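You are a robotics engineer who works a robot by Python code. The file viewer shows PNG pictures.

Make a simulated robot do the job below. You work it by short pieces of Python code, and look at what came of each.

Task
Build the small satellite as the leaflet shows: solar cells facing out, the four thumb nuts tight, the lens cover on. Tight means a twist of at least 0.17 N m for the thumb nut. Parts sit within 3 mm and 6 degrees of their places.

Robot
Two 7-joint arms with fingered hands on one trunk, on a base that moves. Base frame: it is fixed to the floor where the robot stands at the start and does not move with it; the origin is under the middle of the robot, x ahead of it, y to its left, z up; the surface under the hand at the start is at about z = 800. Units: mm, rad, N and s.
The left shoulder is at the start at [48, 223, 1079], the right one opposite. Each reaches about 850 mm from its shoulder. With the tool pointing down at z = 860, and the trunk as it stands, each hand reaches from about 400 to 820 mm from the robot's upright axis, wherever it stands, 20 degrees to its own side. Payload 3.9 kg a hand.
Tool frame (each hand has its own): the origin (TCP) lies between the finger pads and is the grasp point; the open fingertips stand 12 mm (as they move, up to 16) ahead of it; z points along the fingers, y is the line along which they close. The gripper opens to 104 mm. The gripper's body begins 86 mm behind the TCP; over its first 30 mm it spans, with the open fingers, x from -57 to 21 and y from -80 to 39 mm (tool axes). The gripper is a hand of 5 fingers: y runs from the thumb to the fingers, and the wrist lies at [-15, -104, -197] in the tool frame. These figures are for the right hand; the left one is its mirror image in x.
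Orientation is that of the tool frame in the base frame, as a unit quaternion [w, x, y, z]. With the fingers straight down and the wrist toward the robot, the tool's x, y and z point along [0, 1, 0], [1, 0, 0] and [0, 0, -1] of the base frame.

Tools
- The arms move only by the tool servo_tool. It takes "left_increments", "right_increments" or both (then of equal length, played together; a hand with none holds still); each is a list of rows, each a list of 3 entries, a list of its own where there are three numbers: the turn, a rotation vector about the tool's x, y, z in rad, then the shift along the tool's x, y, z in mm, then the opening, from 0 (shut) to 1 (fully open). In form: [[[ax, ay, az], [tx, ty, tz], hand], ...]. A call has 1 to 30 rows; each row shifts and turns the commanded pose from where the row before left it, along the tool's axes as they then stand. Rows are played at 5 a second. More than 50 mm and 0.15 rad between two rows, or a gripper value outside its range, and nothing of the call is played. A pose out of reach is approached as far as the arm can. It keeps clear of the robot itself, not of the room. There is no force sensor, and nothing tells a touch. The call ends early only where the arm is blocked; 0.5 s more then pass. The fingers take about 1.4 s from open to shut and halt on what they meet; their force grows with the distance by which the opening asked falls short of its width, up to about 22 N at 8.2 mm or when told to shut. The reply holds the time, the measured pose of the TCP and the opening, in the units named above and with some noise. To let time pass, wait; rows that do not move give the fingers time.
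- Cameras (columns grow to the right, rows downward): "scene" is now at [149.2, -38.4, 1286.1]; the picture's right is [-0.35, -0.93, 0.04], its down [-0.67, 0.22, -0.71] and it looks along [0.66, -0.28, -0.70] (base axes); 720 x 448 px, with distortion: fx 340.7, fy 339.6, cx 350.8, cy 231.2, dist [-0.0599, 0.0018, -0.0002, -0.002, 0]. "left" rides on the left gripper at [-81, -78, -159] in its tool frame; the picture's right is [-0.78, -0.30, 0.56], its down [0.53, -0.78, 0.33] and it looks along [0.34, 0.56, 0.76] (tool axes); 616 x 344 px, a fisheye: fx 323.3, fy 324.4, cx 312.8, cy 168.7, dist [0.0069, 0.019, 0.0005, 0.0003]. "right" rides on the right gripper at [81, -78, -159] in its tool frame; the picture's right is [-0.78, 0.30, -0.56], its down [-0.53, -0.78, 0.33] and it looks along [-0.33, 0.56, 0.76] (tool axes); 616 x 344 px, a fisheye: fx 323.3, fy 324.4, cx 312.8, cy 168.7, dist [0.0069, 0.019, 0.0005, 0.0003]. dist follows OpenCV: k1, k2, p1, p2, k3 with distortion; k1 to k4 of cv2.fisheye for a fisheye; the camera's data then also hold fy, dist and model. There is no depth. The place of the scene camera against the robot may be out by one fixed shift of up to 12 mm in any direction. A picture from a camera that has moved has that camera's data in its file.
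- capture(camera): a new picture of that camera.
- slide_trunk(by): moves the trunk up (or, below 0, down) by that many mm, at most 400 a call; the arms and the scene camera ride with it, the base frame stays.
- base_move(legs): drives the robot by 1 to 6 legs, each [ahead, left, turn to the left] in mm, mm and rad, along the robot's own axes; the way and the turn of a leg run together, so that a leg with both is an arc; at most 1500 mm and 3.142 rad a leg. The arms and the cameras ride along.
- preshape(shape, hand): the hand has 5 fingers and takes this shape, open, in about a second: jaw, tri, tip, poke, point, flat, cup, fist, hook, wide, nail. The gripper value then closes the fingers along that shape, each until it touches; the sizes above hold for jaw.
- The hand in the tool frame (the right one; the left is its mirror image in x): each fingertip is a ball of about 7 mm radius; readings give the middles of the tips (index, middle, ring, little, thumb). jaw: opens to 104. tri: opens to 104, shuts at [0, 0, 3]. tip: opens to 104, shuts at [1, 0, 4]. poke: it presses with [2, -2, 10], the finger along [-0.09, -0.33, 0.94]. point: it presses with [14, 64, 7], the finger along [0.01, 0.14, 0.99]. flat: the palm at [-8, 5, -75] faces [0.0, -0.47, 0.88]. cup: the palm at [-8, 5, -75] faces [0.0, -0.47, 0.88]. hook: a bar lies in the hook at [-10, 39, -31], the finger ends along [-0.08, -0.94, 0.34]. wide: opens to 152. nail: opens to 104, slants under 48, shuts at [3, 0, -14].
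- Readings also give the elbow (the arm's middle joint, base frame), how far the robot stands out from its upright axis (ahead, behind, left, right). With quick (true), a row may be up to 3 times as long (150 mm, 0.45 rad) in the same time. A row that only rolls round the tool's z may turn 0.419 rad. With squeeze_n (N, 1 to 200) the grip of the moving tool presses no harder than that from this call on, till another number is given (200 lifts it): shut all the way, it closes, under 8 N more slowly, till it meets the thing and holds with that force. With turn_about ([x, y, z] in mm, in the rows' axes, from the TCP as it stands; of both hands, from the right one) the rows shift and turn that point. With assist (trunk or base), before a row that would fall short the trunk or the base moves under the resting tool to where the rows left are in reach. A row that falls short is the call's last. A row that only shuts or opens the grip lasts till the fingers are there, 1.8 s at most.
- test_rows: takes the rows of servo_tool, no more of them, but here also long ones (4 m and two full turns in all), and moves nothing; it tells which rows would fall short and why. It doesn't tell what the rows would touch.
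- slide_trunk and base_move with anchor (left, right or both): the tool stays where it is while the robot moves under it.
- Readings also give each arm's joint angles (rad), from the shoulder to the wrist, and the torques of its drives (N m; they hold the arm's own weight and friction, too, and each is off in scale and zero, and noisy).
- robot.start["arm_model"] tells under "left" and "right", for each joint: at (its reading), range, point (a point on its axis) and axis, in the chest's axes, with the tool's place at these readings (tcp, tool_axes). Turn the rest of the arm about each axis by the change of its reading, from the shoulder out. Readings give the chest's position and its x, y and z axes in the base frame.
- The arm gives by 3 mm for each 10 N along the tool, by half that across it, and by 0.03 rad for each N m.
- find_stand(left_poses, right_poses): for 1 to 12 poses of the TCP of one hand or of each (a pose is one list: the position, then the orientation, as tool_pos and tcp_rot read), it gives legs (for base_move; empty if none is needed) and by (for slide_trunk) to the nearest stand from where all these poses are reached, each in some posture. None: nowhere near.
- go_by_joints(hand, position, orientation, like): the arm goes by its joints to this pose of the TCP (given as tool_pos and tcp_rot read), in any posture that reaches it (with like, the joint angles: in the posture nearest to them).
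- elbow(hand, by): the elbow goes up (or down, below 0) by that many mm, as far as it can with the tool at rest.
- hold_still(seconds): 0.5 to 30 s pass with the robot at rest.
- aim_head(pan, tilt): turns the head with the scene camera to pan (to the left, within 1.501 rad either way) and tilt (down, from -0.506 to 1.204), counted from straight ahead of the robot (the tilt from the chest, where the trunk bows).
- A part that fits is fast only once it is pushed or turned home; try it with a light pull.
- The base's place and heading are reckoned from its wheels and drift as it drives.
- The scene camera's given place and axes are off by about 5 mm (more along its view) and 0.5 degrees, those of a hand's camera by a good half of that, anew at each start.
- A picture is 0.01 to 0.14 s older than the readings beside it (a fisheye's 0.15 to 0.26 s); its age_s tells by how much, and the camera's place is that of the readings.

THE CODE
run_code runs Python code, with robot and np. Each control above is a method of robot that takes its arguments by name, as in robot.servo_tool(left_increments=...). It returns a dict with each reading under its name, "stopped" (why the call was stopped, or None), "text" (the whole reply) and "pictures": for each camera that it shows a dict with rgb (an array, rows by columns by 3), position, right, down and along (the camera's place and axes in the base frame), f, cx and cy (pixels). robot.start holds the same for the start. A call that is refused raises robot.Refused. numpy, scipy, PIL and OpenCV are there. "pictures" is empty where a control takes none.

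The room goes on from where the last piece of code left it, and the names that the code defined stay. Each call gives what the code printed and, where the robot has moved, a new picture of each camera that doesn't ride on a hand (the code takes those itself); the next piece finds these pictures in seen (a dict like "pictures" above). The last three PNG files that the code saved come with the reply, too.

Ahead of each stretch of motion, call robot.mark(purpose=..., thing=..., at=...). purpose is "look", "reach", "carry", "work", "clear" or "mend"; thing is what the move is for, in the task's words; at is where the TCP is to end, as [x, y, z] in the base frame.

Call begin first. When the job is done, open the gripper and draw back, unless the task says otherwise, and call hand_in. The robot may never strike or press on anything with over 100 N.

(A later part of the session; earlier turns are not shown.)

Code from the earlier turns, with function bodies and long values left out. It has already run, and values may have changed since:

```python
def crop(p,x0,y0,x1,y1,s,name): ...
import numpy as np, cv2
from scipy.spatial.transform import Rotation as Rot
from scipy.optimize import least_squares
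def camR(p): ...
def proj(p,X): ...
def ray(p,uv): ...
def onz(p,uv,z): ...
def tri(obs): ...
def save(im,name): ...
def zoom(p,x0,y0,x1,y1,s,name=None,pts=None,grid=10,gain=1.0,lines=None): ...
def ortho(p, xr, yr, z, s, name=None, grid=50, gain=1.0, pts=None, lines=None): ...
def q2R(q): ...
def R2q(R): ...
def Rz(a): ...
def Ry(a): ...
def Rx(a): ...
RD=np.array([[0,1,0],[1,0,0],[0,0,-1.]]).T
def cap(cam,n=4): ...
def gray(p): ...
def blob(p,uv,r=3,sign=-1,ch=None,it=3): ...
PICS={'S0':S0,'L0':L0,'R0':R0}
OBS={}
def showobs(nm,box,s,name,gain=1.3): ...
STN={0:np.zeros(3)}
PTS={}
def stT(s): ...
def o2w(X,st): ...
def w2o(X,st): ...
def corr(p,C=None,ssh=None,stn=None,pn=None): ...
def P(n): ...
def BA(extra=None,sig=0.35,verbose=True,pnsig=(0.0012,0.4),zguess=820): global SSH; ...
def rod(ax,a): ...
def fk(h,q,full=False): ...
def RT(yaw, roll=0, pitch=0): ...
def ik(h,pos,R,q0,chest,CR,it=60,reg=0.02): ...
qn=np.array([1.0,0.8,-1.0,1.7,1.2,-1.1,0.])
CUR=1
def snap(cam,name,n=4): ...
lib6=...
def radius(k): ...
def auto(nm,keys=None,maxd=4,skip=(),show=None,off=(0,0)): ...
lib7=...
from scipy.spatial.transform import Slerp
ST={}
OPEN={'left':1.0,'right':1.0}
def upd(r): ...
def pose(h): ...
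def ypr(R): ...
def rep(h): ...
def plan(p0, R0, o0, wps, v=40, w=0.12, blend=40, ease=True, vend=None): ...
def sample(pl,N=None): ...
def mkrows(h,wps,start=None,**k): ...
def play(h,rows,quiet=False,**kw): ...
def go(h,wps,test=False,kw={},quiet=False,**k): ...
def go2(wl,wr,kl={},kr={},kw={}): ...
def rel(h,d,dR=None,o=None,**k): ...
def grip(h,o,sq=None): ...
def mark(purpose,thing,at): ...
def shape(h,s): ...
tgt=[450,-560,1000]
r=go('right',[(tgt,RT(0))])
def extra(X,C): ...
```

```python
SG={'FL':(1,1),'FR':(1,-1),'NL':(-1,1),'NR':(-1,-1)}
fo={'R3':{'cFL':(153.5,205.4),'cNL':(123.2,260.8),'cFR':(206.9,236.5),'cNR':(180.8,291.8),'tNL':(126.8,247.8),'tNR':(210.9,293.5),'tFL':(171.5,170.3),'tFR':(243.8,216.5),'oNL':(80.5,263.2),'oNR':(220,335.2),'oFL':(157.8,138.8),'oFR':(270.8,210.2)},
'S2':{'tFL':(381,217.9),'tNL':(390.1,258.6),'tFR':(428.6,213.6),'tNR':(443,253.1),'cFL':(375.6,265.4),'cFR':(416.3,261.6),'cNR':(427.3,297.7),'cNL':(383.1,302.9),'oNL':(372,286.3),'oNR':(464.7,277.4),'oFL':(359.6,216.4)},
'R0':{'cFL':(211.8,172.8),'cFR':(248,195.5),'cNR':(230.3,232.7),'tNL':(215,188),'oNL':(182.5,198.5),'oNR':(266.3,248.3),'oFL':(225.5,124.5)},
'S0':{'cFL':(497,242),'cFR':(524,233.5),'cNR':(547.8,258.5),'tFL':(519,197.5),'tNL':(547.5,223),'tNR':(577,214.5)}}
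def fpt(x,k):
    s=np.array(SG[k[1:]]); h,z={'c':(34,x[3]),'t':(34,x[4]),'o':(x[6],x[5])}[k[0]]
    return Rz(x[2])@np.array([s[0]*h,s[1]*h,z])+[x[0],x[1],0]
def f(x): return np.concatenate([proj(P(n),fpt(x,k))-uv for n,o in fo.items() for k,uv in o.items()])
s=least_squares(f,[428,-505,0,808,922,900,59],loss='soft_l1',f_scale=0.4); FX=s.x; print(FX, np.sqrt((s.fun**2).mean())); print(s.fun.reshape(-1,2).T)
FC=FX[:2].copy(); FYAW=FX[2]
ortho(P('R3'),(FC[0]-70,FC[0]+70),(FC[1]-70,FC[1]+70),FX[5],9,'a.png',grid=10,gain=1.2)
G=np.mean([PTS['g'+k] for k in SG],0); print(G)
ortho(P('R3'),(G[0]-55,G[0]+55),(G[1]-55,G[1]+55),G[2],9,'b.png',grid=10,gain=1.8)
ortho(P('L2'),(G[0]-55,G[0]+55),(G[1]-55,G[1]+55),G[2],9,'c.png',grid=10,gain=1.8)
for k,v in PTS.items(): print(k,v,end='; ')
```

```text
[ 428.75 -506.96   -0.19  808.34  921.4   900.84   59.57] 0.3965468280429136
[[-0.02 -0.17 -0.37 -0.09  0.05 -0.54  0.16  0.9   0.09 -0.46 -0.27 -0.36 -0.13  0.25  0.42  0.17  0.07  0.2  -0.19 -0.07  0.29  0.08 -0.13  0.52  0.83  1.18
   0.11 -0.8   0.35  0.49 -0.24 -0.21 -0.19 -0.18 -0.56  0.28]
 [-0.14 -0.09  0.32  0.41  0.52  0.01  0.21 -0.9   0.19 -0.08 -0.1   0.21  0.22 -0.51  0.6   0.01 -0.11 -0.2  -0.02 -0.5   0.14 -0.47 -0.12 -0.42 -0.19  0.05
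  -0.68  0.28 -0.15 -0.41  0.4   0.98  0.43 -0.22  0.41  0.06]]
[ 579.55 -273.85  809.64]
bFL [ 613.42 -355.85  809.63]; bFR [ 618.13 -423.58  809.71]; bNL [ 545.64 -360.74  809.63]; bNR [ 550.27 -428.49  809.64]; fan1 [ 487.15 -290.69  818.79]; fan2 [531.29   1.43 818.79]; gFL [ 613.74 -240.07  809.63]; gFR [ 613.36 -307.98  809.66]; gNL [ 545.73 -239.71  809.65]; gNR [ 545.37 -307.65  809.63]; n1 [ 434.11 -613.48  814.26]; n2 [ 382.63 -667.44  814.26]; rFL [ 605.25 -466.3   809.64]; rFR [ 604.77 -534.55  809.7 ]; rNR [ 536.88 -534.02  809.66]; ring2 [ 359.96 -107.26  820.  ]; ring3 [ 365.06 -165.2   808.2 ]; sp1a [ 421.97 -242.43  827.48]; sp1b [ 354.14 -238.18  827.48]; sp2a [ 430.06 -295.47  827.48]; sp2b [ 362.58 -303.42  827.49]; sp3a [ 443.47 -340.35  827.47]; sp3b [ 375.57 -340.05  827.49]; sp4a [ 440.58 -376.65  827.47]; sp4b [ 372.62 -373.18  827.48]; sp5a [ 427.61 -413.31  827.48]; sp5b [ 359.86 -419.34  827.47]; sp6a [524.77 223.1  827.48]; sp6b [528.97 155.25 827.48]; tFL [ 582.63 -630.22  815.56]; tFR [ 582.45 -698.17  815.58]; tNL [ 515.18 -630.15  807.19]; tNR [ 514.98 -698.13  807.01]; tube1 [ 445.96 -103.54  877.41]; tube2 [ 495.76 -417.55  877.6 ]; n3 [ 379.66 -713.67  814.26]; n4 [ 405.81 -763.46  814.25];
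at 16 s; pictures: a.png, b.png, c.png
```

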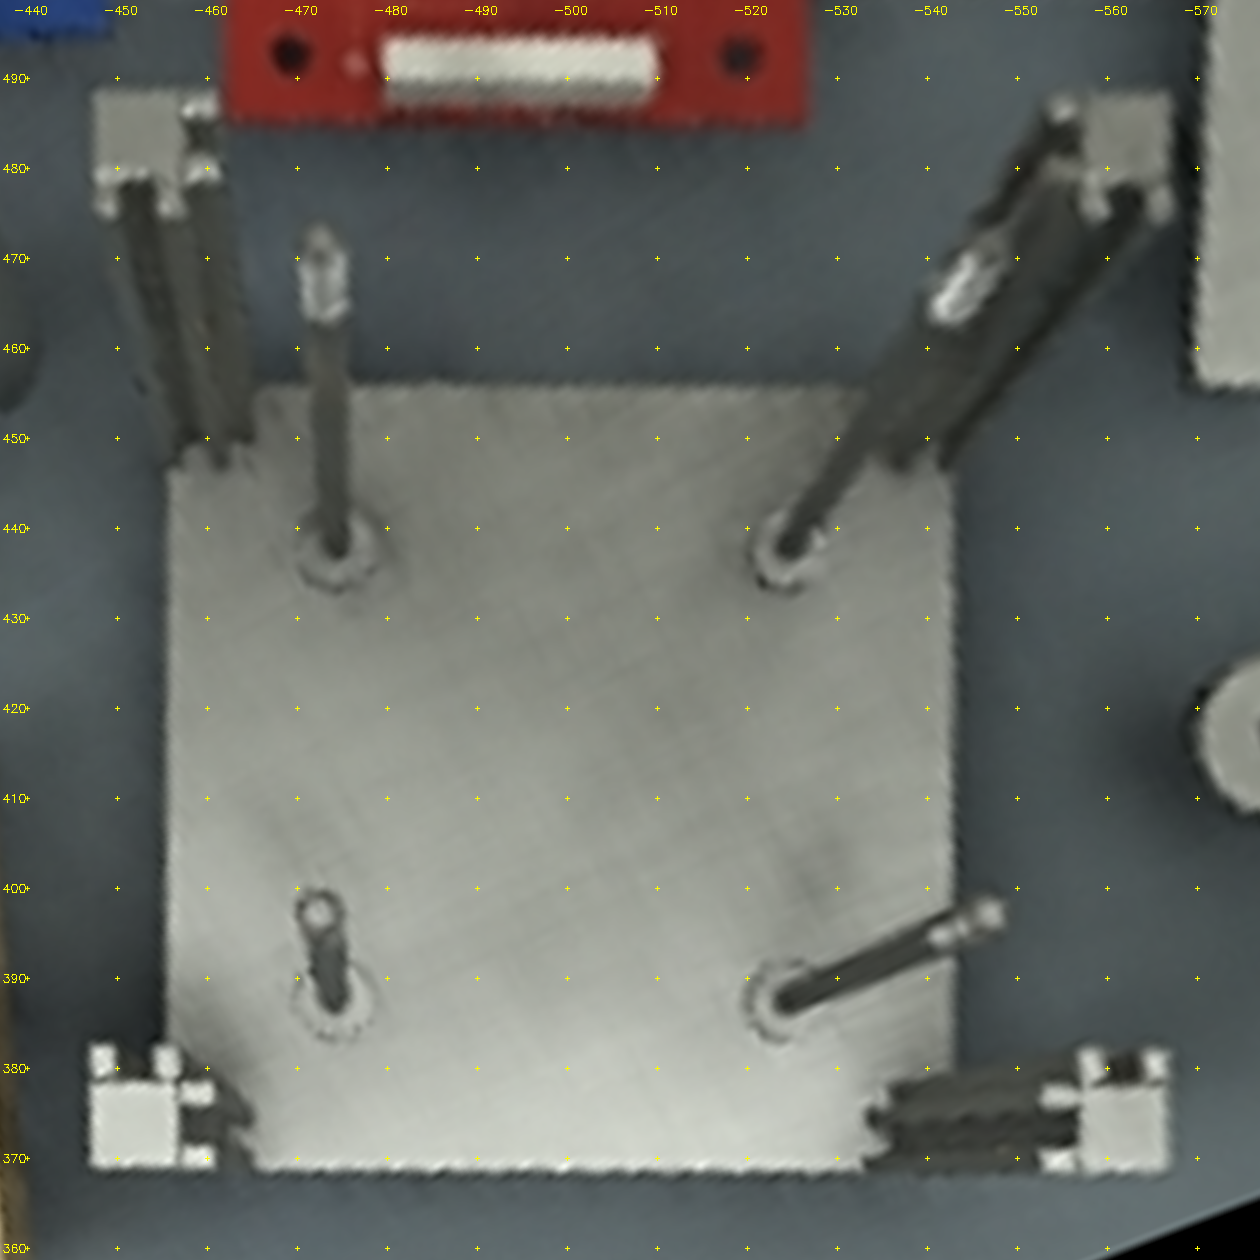

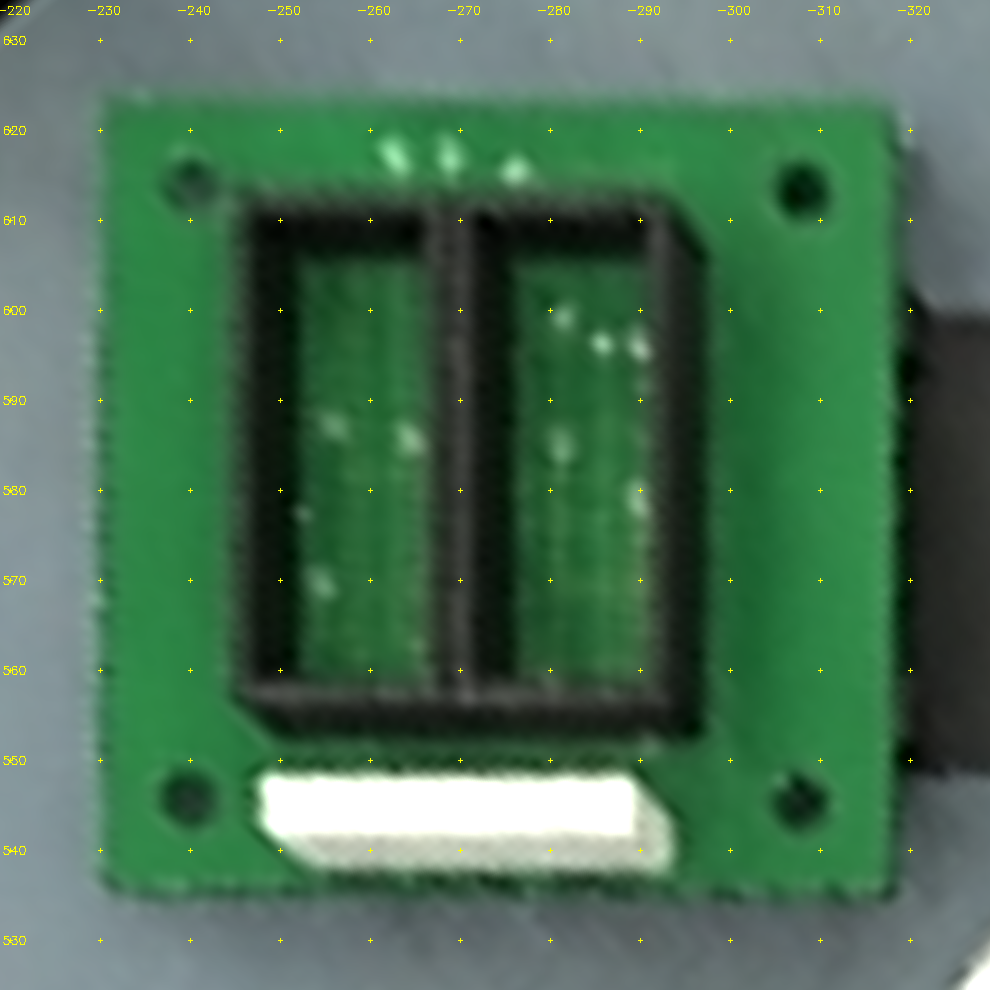

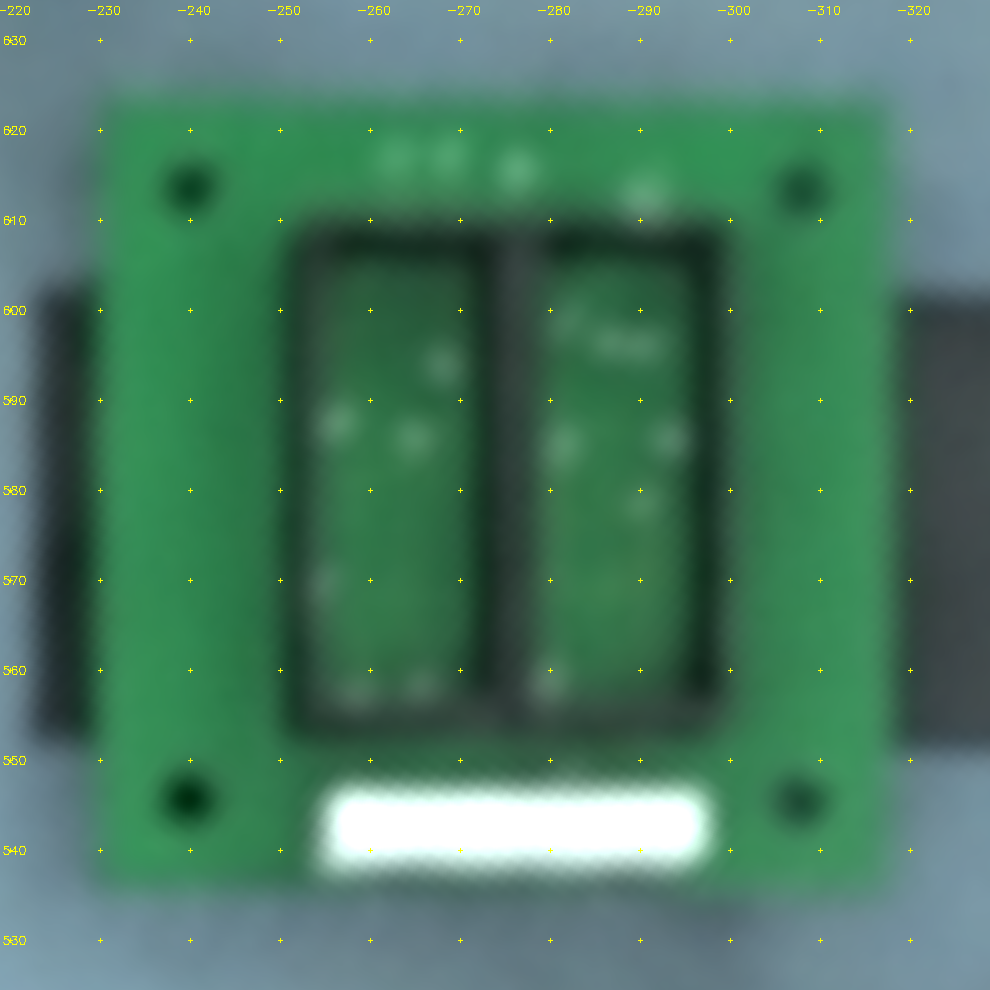

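```python
go('right',[([560,-300,960],RT(0)),([579,-274,812],)],test=True)
chest=np.array(ST['chest position']); CR=np.array(ST['chest axes']).T
q0=np.array(ST['right_joint angles'])
for tg in ([450,-560,1000],[520,-400,1000],[560,-310,980]):
    q1,e,m,el=ik('right',tg,RT(0),qn,chest,CR); print(tg,q1,e,m,el)
    for t in np.linspace(0,1,7):
        p,R=fk('right',q0+(q1-q0)*t); print('   ',(CR@p+chest).round(),ypr(CR@R).round())
```

```text
13 right hand would fall short: row 4, 5, 6, 7, 8, 9, 10, 11, 12, 13 (row 4: joint 2 at its end (1 is at the shoulder); short by 9.0 mm and 0.0 rad; another posture of the arm reaches the last pose; with assist the robot looks for a place from which the rows are in reach)
right fingertips at the last pose, as now bent (base frame): [[637.0, -264.0, 807.0], [638.0, -282.0, 806.0], [572.0, -298.0, 865.0], [572.0, -310.0, 872.0], [519.0, -273.0, 808.0]]
[450, -560, 1000] [ 1.98  0.94 -1.44  2.2   1.29 -1.56  1.25] 0.024504066544967142 0.31091792123904405 [ 248.06 -855.22 1135.69]
    [ 447. -556.  993.] [-0. -0.  0.]
    [ 446. -692. 1034.] [-19.   3.  -5.]
    [ 423. -762. 1024.] [-31.  12.  -3.]
    [ 421. -753.  991.] [-33.  19.   4.]
    [ 437. -689.  973.] [-25.  22.   7.]
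    [ 448. -610.  980.] [-11.  16.   5.]
    [ 450. -560. 1000.] [0. 0. 0.]
[520, -400, 1000] [ 2.02  0.39 -1.57  1.78  1.25 -1.51  1.39] 0.02450406655047412 0.49668029474661646 [ 343.3  -708.3  1173.58]
    [ 447. -556.  993.] [-0. -0.  0.]
    [ 463. -715. 1037.] [-25.  10.  -4.]
    [ 457. -782. 1005.] [-40.  24.   4.]
    [ 485. -733.  956.] [-44.  33.  17.]
    [ 520. -604.  948.] [-33.  34.  21.]
    [ 525. -472.  971.] [-13.  24.  13.]
    [ 520. -400. 1000.] [0. 0. 0.]
[560, -310, 980] [ 1.92  0.1  -1.54  1.43  1.15 -1.5   1.34] 0.02450406655711965 0.5000060624655256 [ 368.5  -613.79 1148.37]
    [ 447. -556.  993.] [-0. -0.  0.]
    [ 476. -734. 1039.] [-28.  13.  -4.]
    [ 478. -812.  987.] [-46.  28.   8.]
    [ 522. -746.  915.] [-52.  35.  25.]
    [ 570. -581.  903.] [-40.  35.  30.]
    [ 574. -412.  936.] [-16.  24.  19.]
    [ 560. -310.  980.] [0. 0. 0.]
at 16 s; pictures: scene
```

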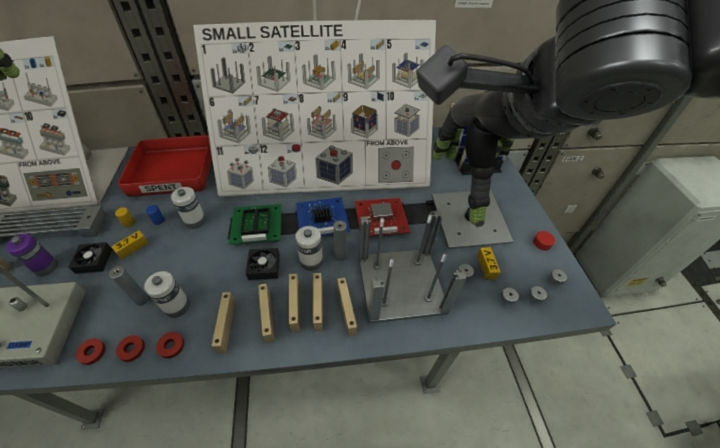

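```python
tg=[490,-470,1020]
q1,e,m,el=ik('right',tg,RT(0),qn,chest,CR); print(tg,q1,e,m,el)
for t in np.linspace(0,1,9):
    p,R=fk('right',q0+(q1-q0)*t); print('   ',(CR@p+chest).round(),ypr(CR@R).round())
try:
    r=upd(robot.go_by_joints(hand='right',position=w2o(np.array(tg,float),CUR).tolist(),orientation=R2q(RT(0)),like=q1.tolist()))
    print(r['text'])
except robot.Refused as e: print('refused',e)
```

```text
[490, -470, 1020] [ 2.08  0.62 -1.55  1.97  1.32 -1.53  1.35] 0.024504066546664975 0.4773788794954008 [ 307.06 -775.27 1179.92]
    [ 447. -556.  993.] [-0. -0.  0.]
    [ 458. -674. 1033.] [-18.   5.  -5.]
    [ 446. -750. 1035.] [-31.  14.  -3.]
    [ 442. -770. 1009.] [-38.  23.   4.]
    [ 458. -736.  981.] [-38.  29.  11.]
    [ 480. -663.  972.] [-32.  32.  15.]
    [ 492. -577.  982.] [-19.  28.  13.]
    [ 491. -507.  999.] [-7. 17.  7.]
    [ 490. -470. 1020.] [0. 0. 0.]
refused it found no way there; nothing moved
at 16 s; pictures: scene
```

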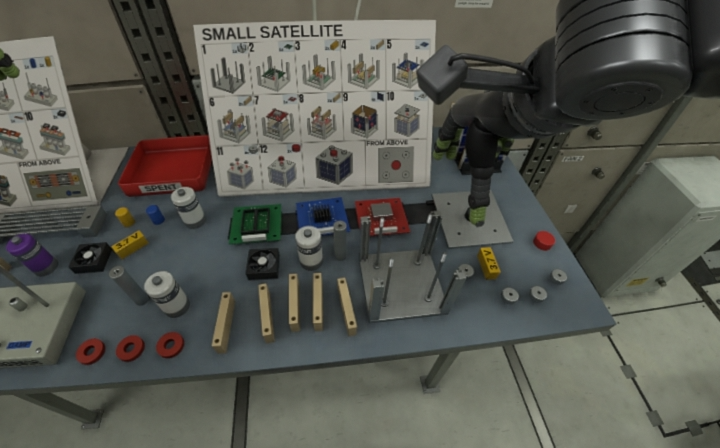

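```python
for tg in ([480,-540,1010],[460,-570,1010],[450,-600,1010],[440,-640,1010],[420,-700,1010]):
    q1,e,m,el=ik('right',tg,RT(0),np.array([1.5,0.9,-1.2,2.2,1.1,-1.6,1.2]),chest,CR)
    path=np.array([CR@fk('right',q0+(q1-q0)*t)[0]+chest for t in np.linspace(0,1,21)])
    print(tg,q1,round(m,2),path.min(0),path.max(0))
    if path[:,2].min()<960: continue
    try:
        r=upd(robot.go_by_joints(hand='right',position=w2o(np.array(tg,float),CUR).tolist(),orientation=R2q(RT(0)),like=q1.tolist()))
        print(r['text']); break
    except robot.Refused as e: print('refused',e)
```

```text
[480, -540, 1010] [ 2.04  0.85 -1.52  2.08  1.31 -1.51  1.23] 0.44 [ 430.59 -773.47  973.49] [ 479.99 -539.97 1038.69]
t: 20.7
left_tool_pos: [502.2, -55.4, 1113.9]
left_tcp_rot: [0.0, 0.707, 0.707, -0.001]
left_grip_width: 103.6
left_shape: jaw
left_fingertips: [[-6.0, 57.8, 3.3], [10.8, 59.3, 4.2], [28.4, 59.7, -0.4], [43.7, 57.6, -18.8], [0.4, -58.4, 2.1]]
left_joint angles: [1.765, 1.018, -0.873, 1.758, 1.311, -1.805, 0.604]
left_joint torques: [11.25, -1.26, 7.5, 0.4, -0.71, 0.88, -0.1]
left_elbow: [230.0, 112.9, 1104.9]
right_tool_pos: [481.4, -538.9, 1008.9]
right_tcp_rot: [0.0, 0.708, 0.706, 0.0]
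right_grip_width: 102.1
right_shape: tri
right_fingertips: [[8.9, 58.7, 2.8], [-9.0, 58.5, 3.8], [-24.8, -7.9, -55.1], [-37.1, -8.0, -61.8], [0.4, -60.3, 2.0]]
right_joint angles: [1.969, 0.831, -1.459, 2.08, 1.265, -1.546, 1.241]
right_joint torques: [13.58, -2.61, 7.13, -1.57, -0.62, 0.15, 0.12]
right_elbow: [276.9, -832.8, 1143.5]
trunk travel left (down, up): [-198.0, 194.0]
robot x, y, heading: [1.8, -381.1, 0.004]
stands out: [577.0, 414.0, 572.0, 517.0]
chest position: [9.5, -381.4, 1088.7]
chest axes: [[0.9914, -0.001, -0.1311], [0.0009, 1.0, -0.0005], [0.1311, 0.0004, 0.9914]]
head pan, tilt: [-0.12, 0.723]
at 21 s; pictures: scene
```

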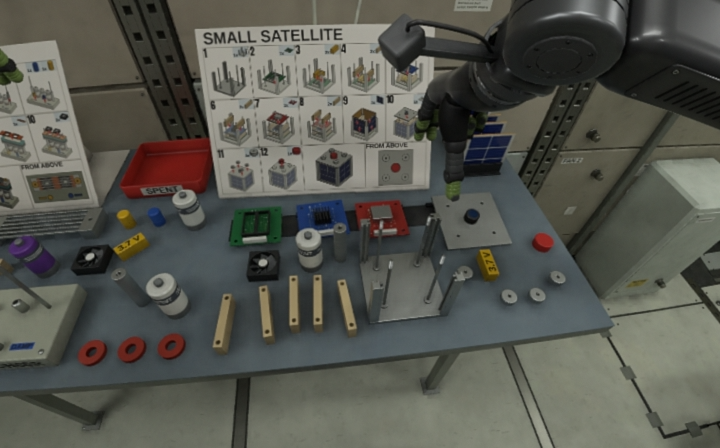

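```python
lib8=r'''
CMD={}
def setcmd(h,pos=None,R=None):
    CMD[h]=(np.array(ST[h+'_tool_pos'],float) if pos is None else np.array(pos,float), q2R(ST[h+'_tcp_rot']) if R is None else R)
def cpose(h): return o2w(CMD[h][0],CUR), stT(STN[CUR])[0]@CMD[h][1]
def integ(h,rows):
    p,R=CMD[h]
    for a,t,o in rows: p=p+R@np.array(t); R=R@Rot.from_rotvec(a).as_matrix()
    CMD[h]=(p,R)
def rep(h):
    p,R=pose(h); pc,Rc=cpose(h)
    print(h,'t',ST['t'],'pos',p,'ypr',ypr(R),'w',ST[h+'_grip_width'],'meas-cmd',p-pc,np.degrees(Rot.from_matrix(R@Rc.T).as_rotvec()),'stopped',ST['stopped'],'q',ST[h+'_joint angles'])
def mkrows(h,wps,start=None,**k):
    p,R=start or cpose(h); return sample(plan(p,R,OPEN[h],wps,**k))
def play(h,rows,quiet=False,**kw):
    for i in range(0,len(rows),30):
        r=upd(robot.servo_tool(**{h+'_increments':rows[i:i+30]},**kw)); OPEN[h]=rows[i:i+30][-1][2]; integ(h,rows[i:i+30])
        if r['stopped']: print('STOPPED',r['stopped']); rep(h); setcmd(h); break
    if not quiet: rep(h)
    return r
def go2(wl,wr,kl={},kr={},kw={}):
    pl=plan(*cpose('left'),OPEN['left'],wl,**kl); pr=plan(*cpose('right'),OPEN['right'],wr,**kr); N=max(pl['N'],pr['N'])
    a,b=sample(pl,N),sample(pr,N)
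    for i in range(0,N,30):
        r=upd(robot.servo_tool(left_increments=a[i:i+30],right_increments=b[i:i+30],**kw)); OPEN['left']=a[i:i+30][-1][2]; OPEN['right']=b[i:i+30][-1][2]
        integ('left',a[i:i+30]); integ('right',b[i:i+30])
        if r['stopped']: print('STOPPED',r['stopped']); rep('left');rep('right'); setcmd('left'); setcmd('right'); break
    rep('left');rep('right'); return r
def rel(h,d,dR=None,o=None,**k):
    p,R=cpose(h); return go(h,[(p+np.array(d,float),None if dR is None else dR@R,o)],**k)
def snap(cam,name,n=4):
    p=cap(cam,n); p.update(cam=cam,st=CUR,name=name); p['state']=dict(ST); PICS[name]=p; return p
def tpose(n,h):
    s=PICS[n]['state']; st=PICS[n]['st']
    return o2w(np.array(s[h+'_tool_pos'],float),st), stT(STN[st])[0]@q2R(s[h+'_tcp_rot'])
def intool(n,h):
    p=P(n); t,R=tpose(n,h); q=dict(p)
    q['position']=R.T@(p['position']-t)
    for k in('right','down','along'): q[k]=R.T@p[k]
    return q
'''
open('lib.py','a').write(lib8); exec(lib8)
setcmd('right',w2o(np.array([480,-540,1010.]),CUR),RT(0)); setcmd('left')
snap('right','R4'); snap('scene','S4')
a=intool('R4','right'); b=intool('S4','right'); print(a['position'],b['position'])
T=np.array(ST['right_fingertips'])
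zoom(PICS['R4'],240,90,520,344,5,'a.png',gain=2.2,pts=proj(a,T),grid=20)
zoom(PICS['S4'],400,60,520,210,8,'b.png',gain=2.5,pts=proj(b,T))
```

```text
[  81.9   -81.54 -162.12] [ 149.28 -327.28 -259.12]
at 21 s; pictures: a.png, b.png
```

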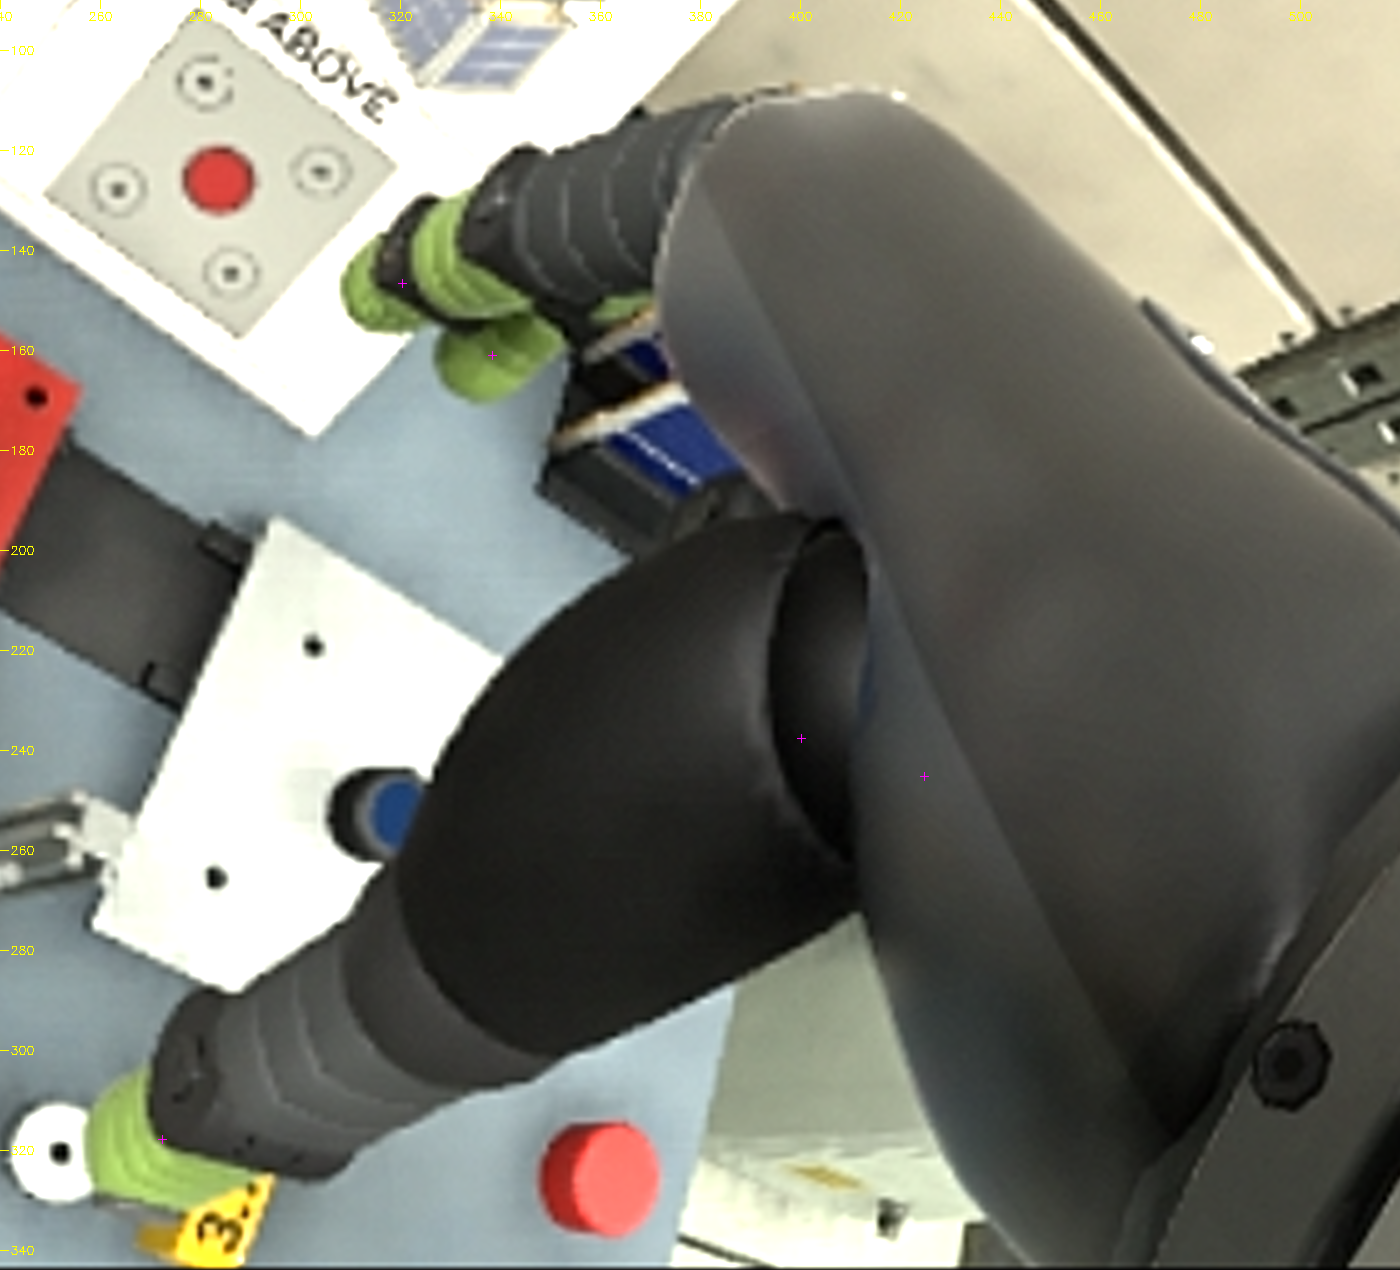

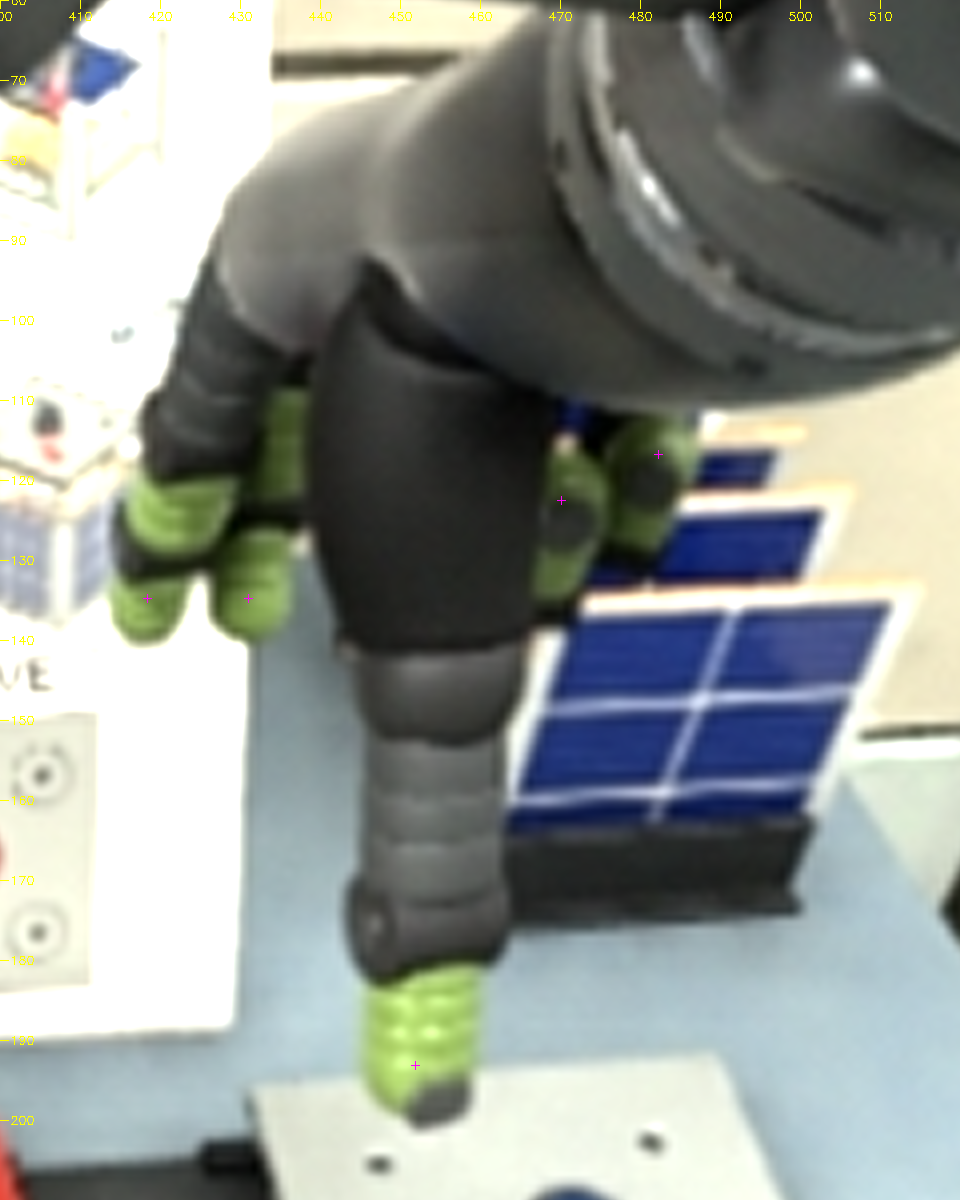

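```python
for k,(u,v) in {'thumb IP side':((277,304),(446.5,175.5)),'index PIP side':((339.5,129.5),(418.3,114)),'index DIP side':((320,138),(414.5,125)),'web':((409,193.5),(446.5,92)),'thumb sleeve end':((323,277),(443,140)),'palm front':((377,128),(427,93))}.items():
    print(k,*tri([(a,u),(b,v)]))
def side(n,h,x,name=None,s=5,gain=2.2,yr=(-110,90),zr=(-150,30)):
    q=intool(n,h); Y,Z=np.meshgrid(np.arange(yr[0],yr[1],1/s),np.arange(zr[0],zr[1],1/s))
    uv=proj(q,np.stack([np.full_like(Y,x),Y,Z],-1)).astype(np.float32)
    c=np.ascontiguousarray(np.clip(cv2.remap(q['rgb'],uv[...,0],uv[...,1],cv2.INTER_CUBIC)*gain,0,255).astype(np.uint8))
    for y in range(yr[0],yr[1],10):
        cv2.putText(c,str(y),(int((y-yr[0])*s)-10,12),0,0.4,(255,0,0),1)
        for z in range(zr[0],zr[1],10): cv2.drawMarker(c,(int((y-yr[0])*s),int((z-zr[0])*s)),(255,255,0),cv2.MARKER_CROSS,4,1)
    for z in range(zr[0],zr[1],10): cv2.putText(c,str(z),(2,int((z-zr[0])*s)+4),0,0.4,(255,0,0),1)
    if name: save(c,name)
    return c
side('R4','right',6,'a.png')
```

```text
thumb IP side [ 11.24 -56.16 -20.96] [[1.24, 0.56], [-0.59, 0.2]]
index PIP side [ 19.65  42.45 -38.45] [[0.08, 0.04], [-0.04, 0.01]]
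index DIP side [ 22.67  41.51 -23.64] [[0.22, 0.14], [-0.13, 0.02]]
web [ 16.94 -20.65 -98.54] [[2.02, 0.01], [-0.51, 0.54]]
thumb sleeve end [ 19.4  -47.3  -61.97] [[-3.24, -1.0], [1.15, -0.61]]
palm front [ 22.9   16.62 -79.16] [[0.54, 0.13], [-0.19, 0.13]]
at 21 s; pictures: a.png
```

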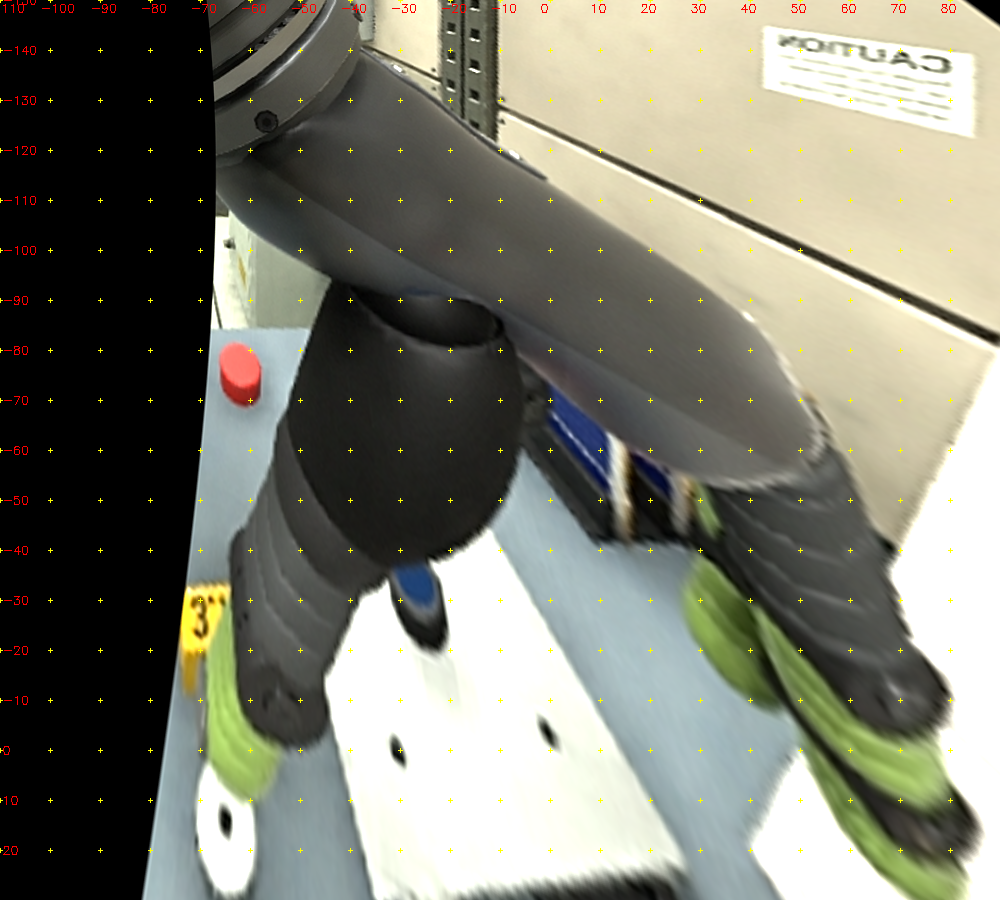

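```python
auto('R4'); auto('S4'); OBS.pop(('S4','bNL'),None); sol=BA(extra)
def multi(names,c,half,z,s,name,gain=1.3,grid=10,lines=None,pts=None):
    ims=[ortho(P(n),(c[0]-half,c[0]+half),(c[1]-half,c[1]+half),z,s,None,grid=grid,gain=gain,lines=lines,pts=pts) for n in names]
    save(np.hstack(ims),name)
multi(['L2','S0','S2'],(548,-58),45,824,6.5,'a.png')
multi(['R0','R2','S2'],(445,-655),45,824,6.5,'b.png')
```

```text
R4 [('bFL', [-1.2, 0.5]), ('bFR', [-1.7, 1.1]), ('bNL', [-1.7, 1.2]), ('bNR', [-1.6, 0.7]), ('fan1', [-1.6, 1.3]), ('gFL', [-1.4, -0.1]), ('gFR', [-1.5, 1.3]), ('gNL', [-1.6, 1.0]), ('gNR', [-1.6, 1.1]), ('n1', [-1.6, 1.3]), ('rFL', [-1.7, 1.2]), ('rFR', [-1.7, 0.8]), ('rNR', [-1.7, 1.2]), ('sp3a', [-1.9, 1.4]), ('sp4a', [-1.8, 1.4]), ('sp4b', [-1.9, 1.4]), ('sp5a', [-1.8, 1.6]), ('sp5b', [-1.9, 1.4]), ('tFL', [-1.4, 1.4]), ('tNL', [-1.6, 1.4]), ('tube2', [-1.8, 0.9])]
S4 [('bFL', [-0.3, 0.1]), ('bFR', [0.0, 0.2]), ('bNL', [1.8, 3.0]), ('fan1', [0.1, 0.1]), ('fan2', [0.1, 0.1]), ('gFL', [0.1, 0.2]), ('gFR', [-0.3, 0.1]), ('gNL', [-0.1, 0.1]), ('gNR', [0.0, 0.3]), ('n1', [0.1, 0.1]), ('n2', [0.2, 0.1]), ('rFL', [0.0, 0.1]), ('rFR', [-0.1, 0.2]), ('rNR', [0.2, -0.1]), ('sp1a', [0.1, 0.1]), ('sp1b', [0.1, 0.1]), ('sp2a', [0.2, 0.1]), ('sp2b', [0.1, 0.1]), ('sp3a', [0.1, 0.1]), ('sp3b', [0.1, 0.1]), ('sp4a', [-0.0, 0.1]), ('sp4b', [0.0, 0.1]), ('sp5a', [0.1, 0.1]), ('sp5b', [0.0, 0.2]), ('tFL', [-0.0, 0.1]), ('tFR', [0.1, -0.0]), ('tNL', [0.1, 0.2]), ('tNR', [0.1, 0.1]), ('tube1', [0.6, -0.3]), ('tube2', [-0.2, 0.0]), ('n3', [0.2, 0.1]), ('n4', [0.1, 0.1])]
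cost 51.29094954934823 nobs 255
scene rot mrad [-7.76 -7.77  4.02] t [-1.15  0.26  7.09]
left rot mrad [-4.45 -0.08 -0.93] t [ 0.02 -1.18 -0.1 ]
right rot mrad [-1.06  3.52  4.32] t [-0.2   0.25 -3.13]
ssh [-1.88  3.41 -7.33] {0: array([0., 0., 0.]), 1: array([-0.75, -1.76,  0.61])}
L0 rms 0.15 pn [-0.04 -0.42  0.01  0.14  0.02  0.08] []
L2 rms 0.13 pn [ 0.12  0.7   0.28 -0.1  -0.04 -0.06] []
R0 rms 0.13 pn [ 0.75 -0.35 -0.18 -0.05 -0.04 -0.01] []
R2 rms 0.12 pn [-0.25 -0.23 -0.21 -0.02 -0.09  0.06] []
R3 rms 0.14 pn [ 0.42  2.19 -0.08 -0.55  0.34 -0.14] []
R4 rms 0.20 pn [-0.98 -1.83  0.02  0.59 -0.19  0.1 ] []
S0 rms 0.13 pn [ 0.07  0.28 -0.14 -0.1   0.05  0.1 ] []
S1 rms 0.17 pn [ 0.25  0.28  0.35  0.01 -0.02 -0.07] []
S2 rms 0.13 pn [ 0.14 -0.06 -0.19  0.06 -0.01 -0.02] []
S3 rms 0.14 pn [ 0.17 -0.14 -0.01  0.04  0.   -0.04] []
S4 rms 0.11 pn [ 0.14 -0.22  0.03 -0.02 -0.01  0.  ] []
at 21 s; pictures: a.png, b.png
```

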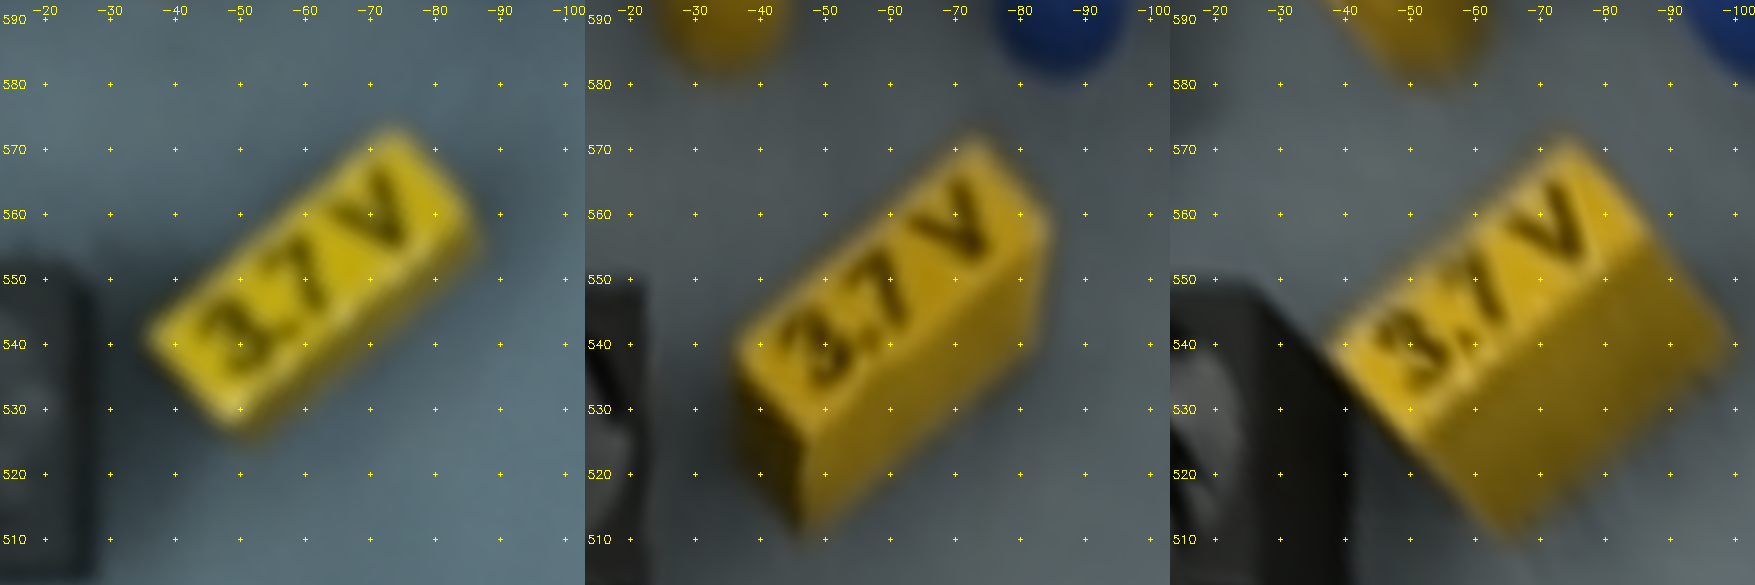

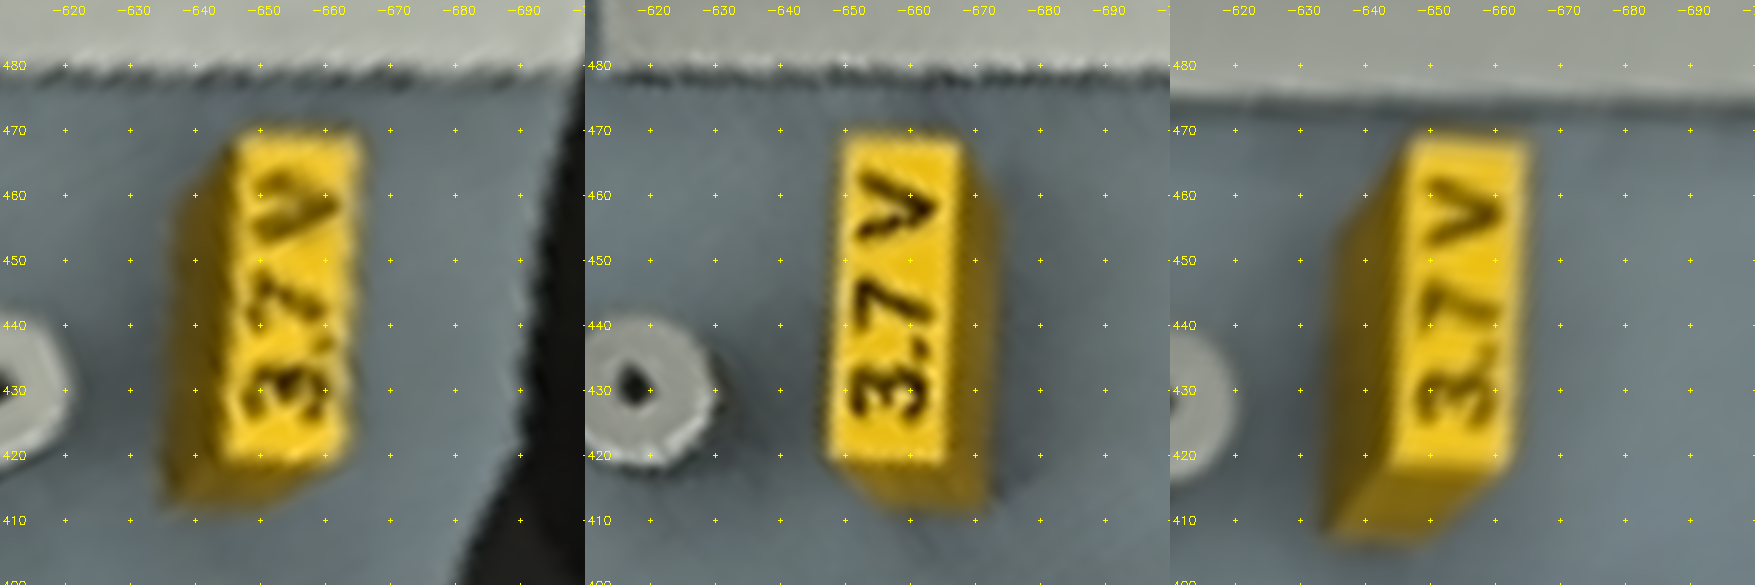

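```python
G=np.mean([PTS['g'+k] for k in SG],0)
def byaw(b):
    v=(PTS[b+'FL']+PTS[b+'FR']-PTS[b+'NL']-PTS[b+'NR']); u=(PTS[b+'FL']+PTS[b+'NL']-PTS[b+'FR']-PTS[b+'NR'])
    return np.degrees((np.arctan2(v[1],v[0])+np.arctan2(-u[0],u[1]))/2)
print(G,byaw('g'))
chest=np.array(ST['chest position']); CR=np.array(ST['chest axes']).T
q=np.array(ST['left_joint angles'])
for t in np.linspace(0.2,1,5):
    q,e,m,el=ik('left',np.array([502,-55,1114])*(1-t)+t*np.array([551,-60,900]),RT(-140*t),q,chest,CR); print(q,e,m,el)
print(ik('left',[551,-60,815],RT(-140),q,chest,CR))
wl=[([530,-58,980],RT(-70),0.7),([551,-60,900],RT(-140.3),0.42)]
wr=[([560,-330,960],RT(0)),([G[0],G[1],880],RT(byaw('g')))]
go('left',wl,test=True,w=0.14); go('right',wr,test=True)
```

```text
[ 579.33 -273.38  809.43] -0.23118378496757142
[ 1.84  1.13 -1.14  1.67  1.64 -1.48  0.09] 0.015601121664269907 0.5299482350862506 [ 202.47  132.57 1108.34]
[ 1.77  1.09 -1.19  1.49  1.9  -1.45 -0.52] 0.012956751557683539 0.5521932663879852 [ 215.8   125.98 1096.91]
[ 1.74  0.96 -1.28  1.23  2.08 -1.61 -1.1 ] 0.013685738394256268 0.395108580278962 [ 251.44  101.76 1092.01]
[ 1.77  0.78 -1.47  0.93  2.17 -1.82 -1.66] 0.016169540404592807 0.185058706140949 [ 295.43   59.52 1097.43]
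[ 1.77  0.55 -1.71  0.63  2.17 -2.   -2.26] 6.545286221337145 0.010000000000000009 [ 337.58   -1.67 1097.26]
(array([ 1.59,  0.53, -1.59,  0.58,  2.03, -1.92, -2.33]), np.float64(0.017330905497907882), np.float64(0.08557233534721753), array([ 339.62,   -7.99, 1047.23]))
20 every row is in reach
left fingertips at the last pose, as now bent (base frame): [[503.0, -90.0, 897.0], [513.0, -104.0, 896.0], [523.0, -117.0, 900.0], [535.0, -127.0, 919.0], [596.0, -20.0, 898.0]]
10 every row is in reach
right fingertips at the last pose, as now bent (base frame): [[638.0, -263.0, 877.0], [639.0, -281.0, 876.0], [573.0, -297.0, 935.0], [572.0, -309.0, 942.0], [520.0, -271.0, 878.0]]
at 21 s; pictures: scene
```

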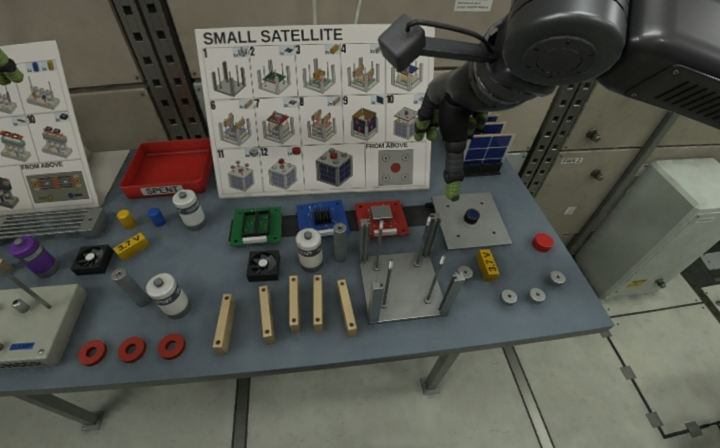

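```python
mark('reach','green board (right hand) and left battery (left hand)',[G[0],G[1],809])
shape('left','tri')
go2(wl,wr,kl=dict(w=0.14))
snap('left','L5'); snap('right','R5'); snap('scene','S5')
zoom(PICS['L5'],0,0,616,344,2.8,'a.png',grid=50,gain=1.5); zoom(PICS['R5'],0,0,616,344,2.8,'b.png',grid=50,gain=1.2); zoom(PICS['S5'],0,0,420,300,4,'c.png',grid=50,gain=1.8)
```

```text
tri [[-7.9, 57.5, 3.1], [8.7, 58.7, 4.5], [24.8, -6.7, -52.4], [36.0, -9.1, -56.0], [0.4, -58.4, 2.1]] 101.9
left t 26.7 pos [548.08 -59.09 899.1 ] ypr [-140.28   -0.41    0.06] w 43.4 meas-cmd [-2.92  0.91 -0.9 ] [0.35 0.21 0.02] stopped None q [1.799, 0.576, -1.747, 0.677, 2.197, -1.993, -2.253]
right t 26.7 pos [ 579.91 -273.07  879.5 ] ypr [-0.13  0.08 -0.08] w 102.1 meas-cmd [ 0.58  0.31 -0.5 ] [ 0.08 -0.08  0.1 ] stopped None q [1.749, -0.031, -1.632, 1.281, 0.991, -1.375, 1.391]
at 27 s; pictures: scene, a.png, b.png, c.png
```

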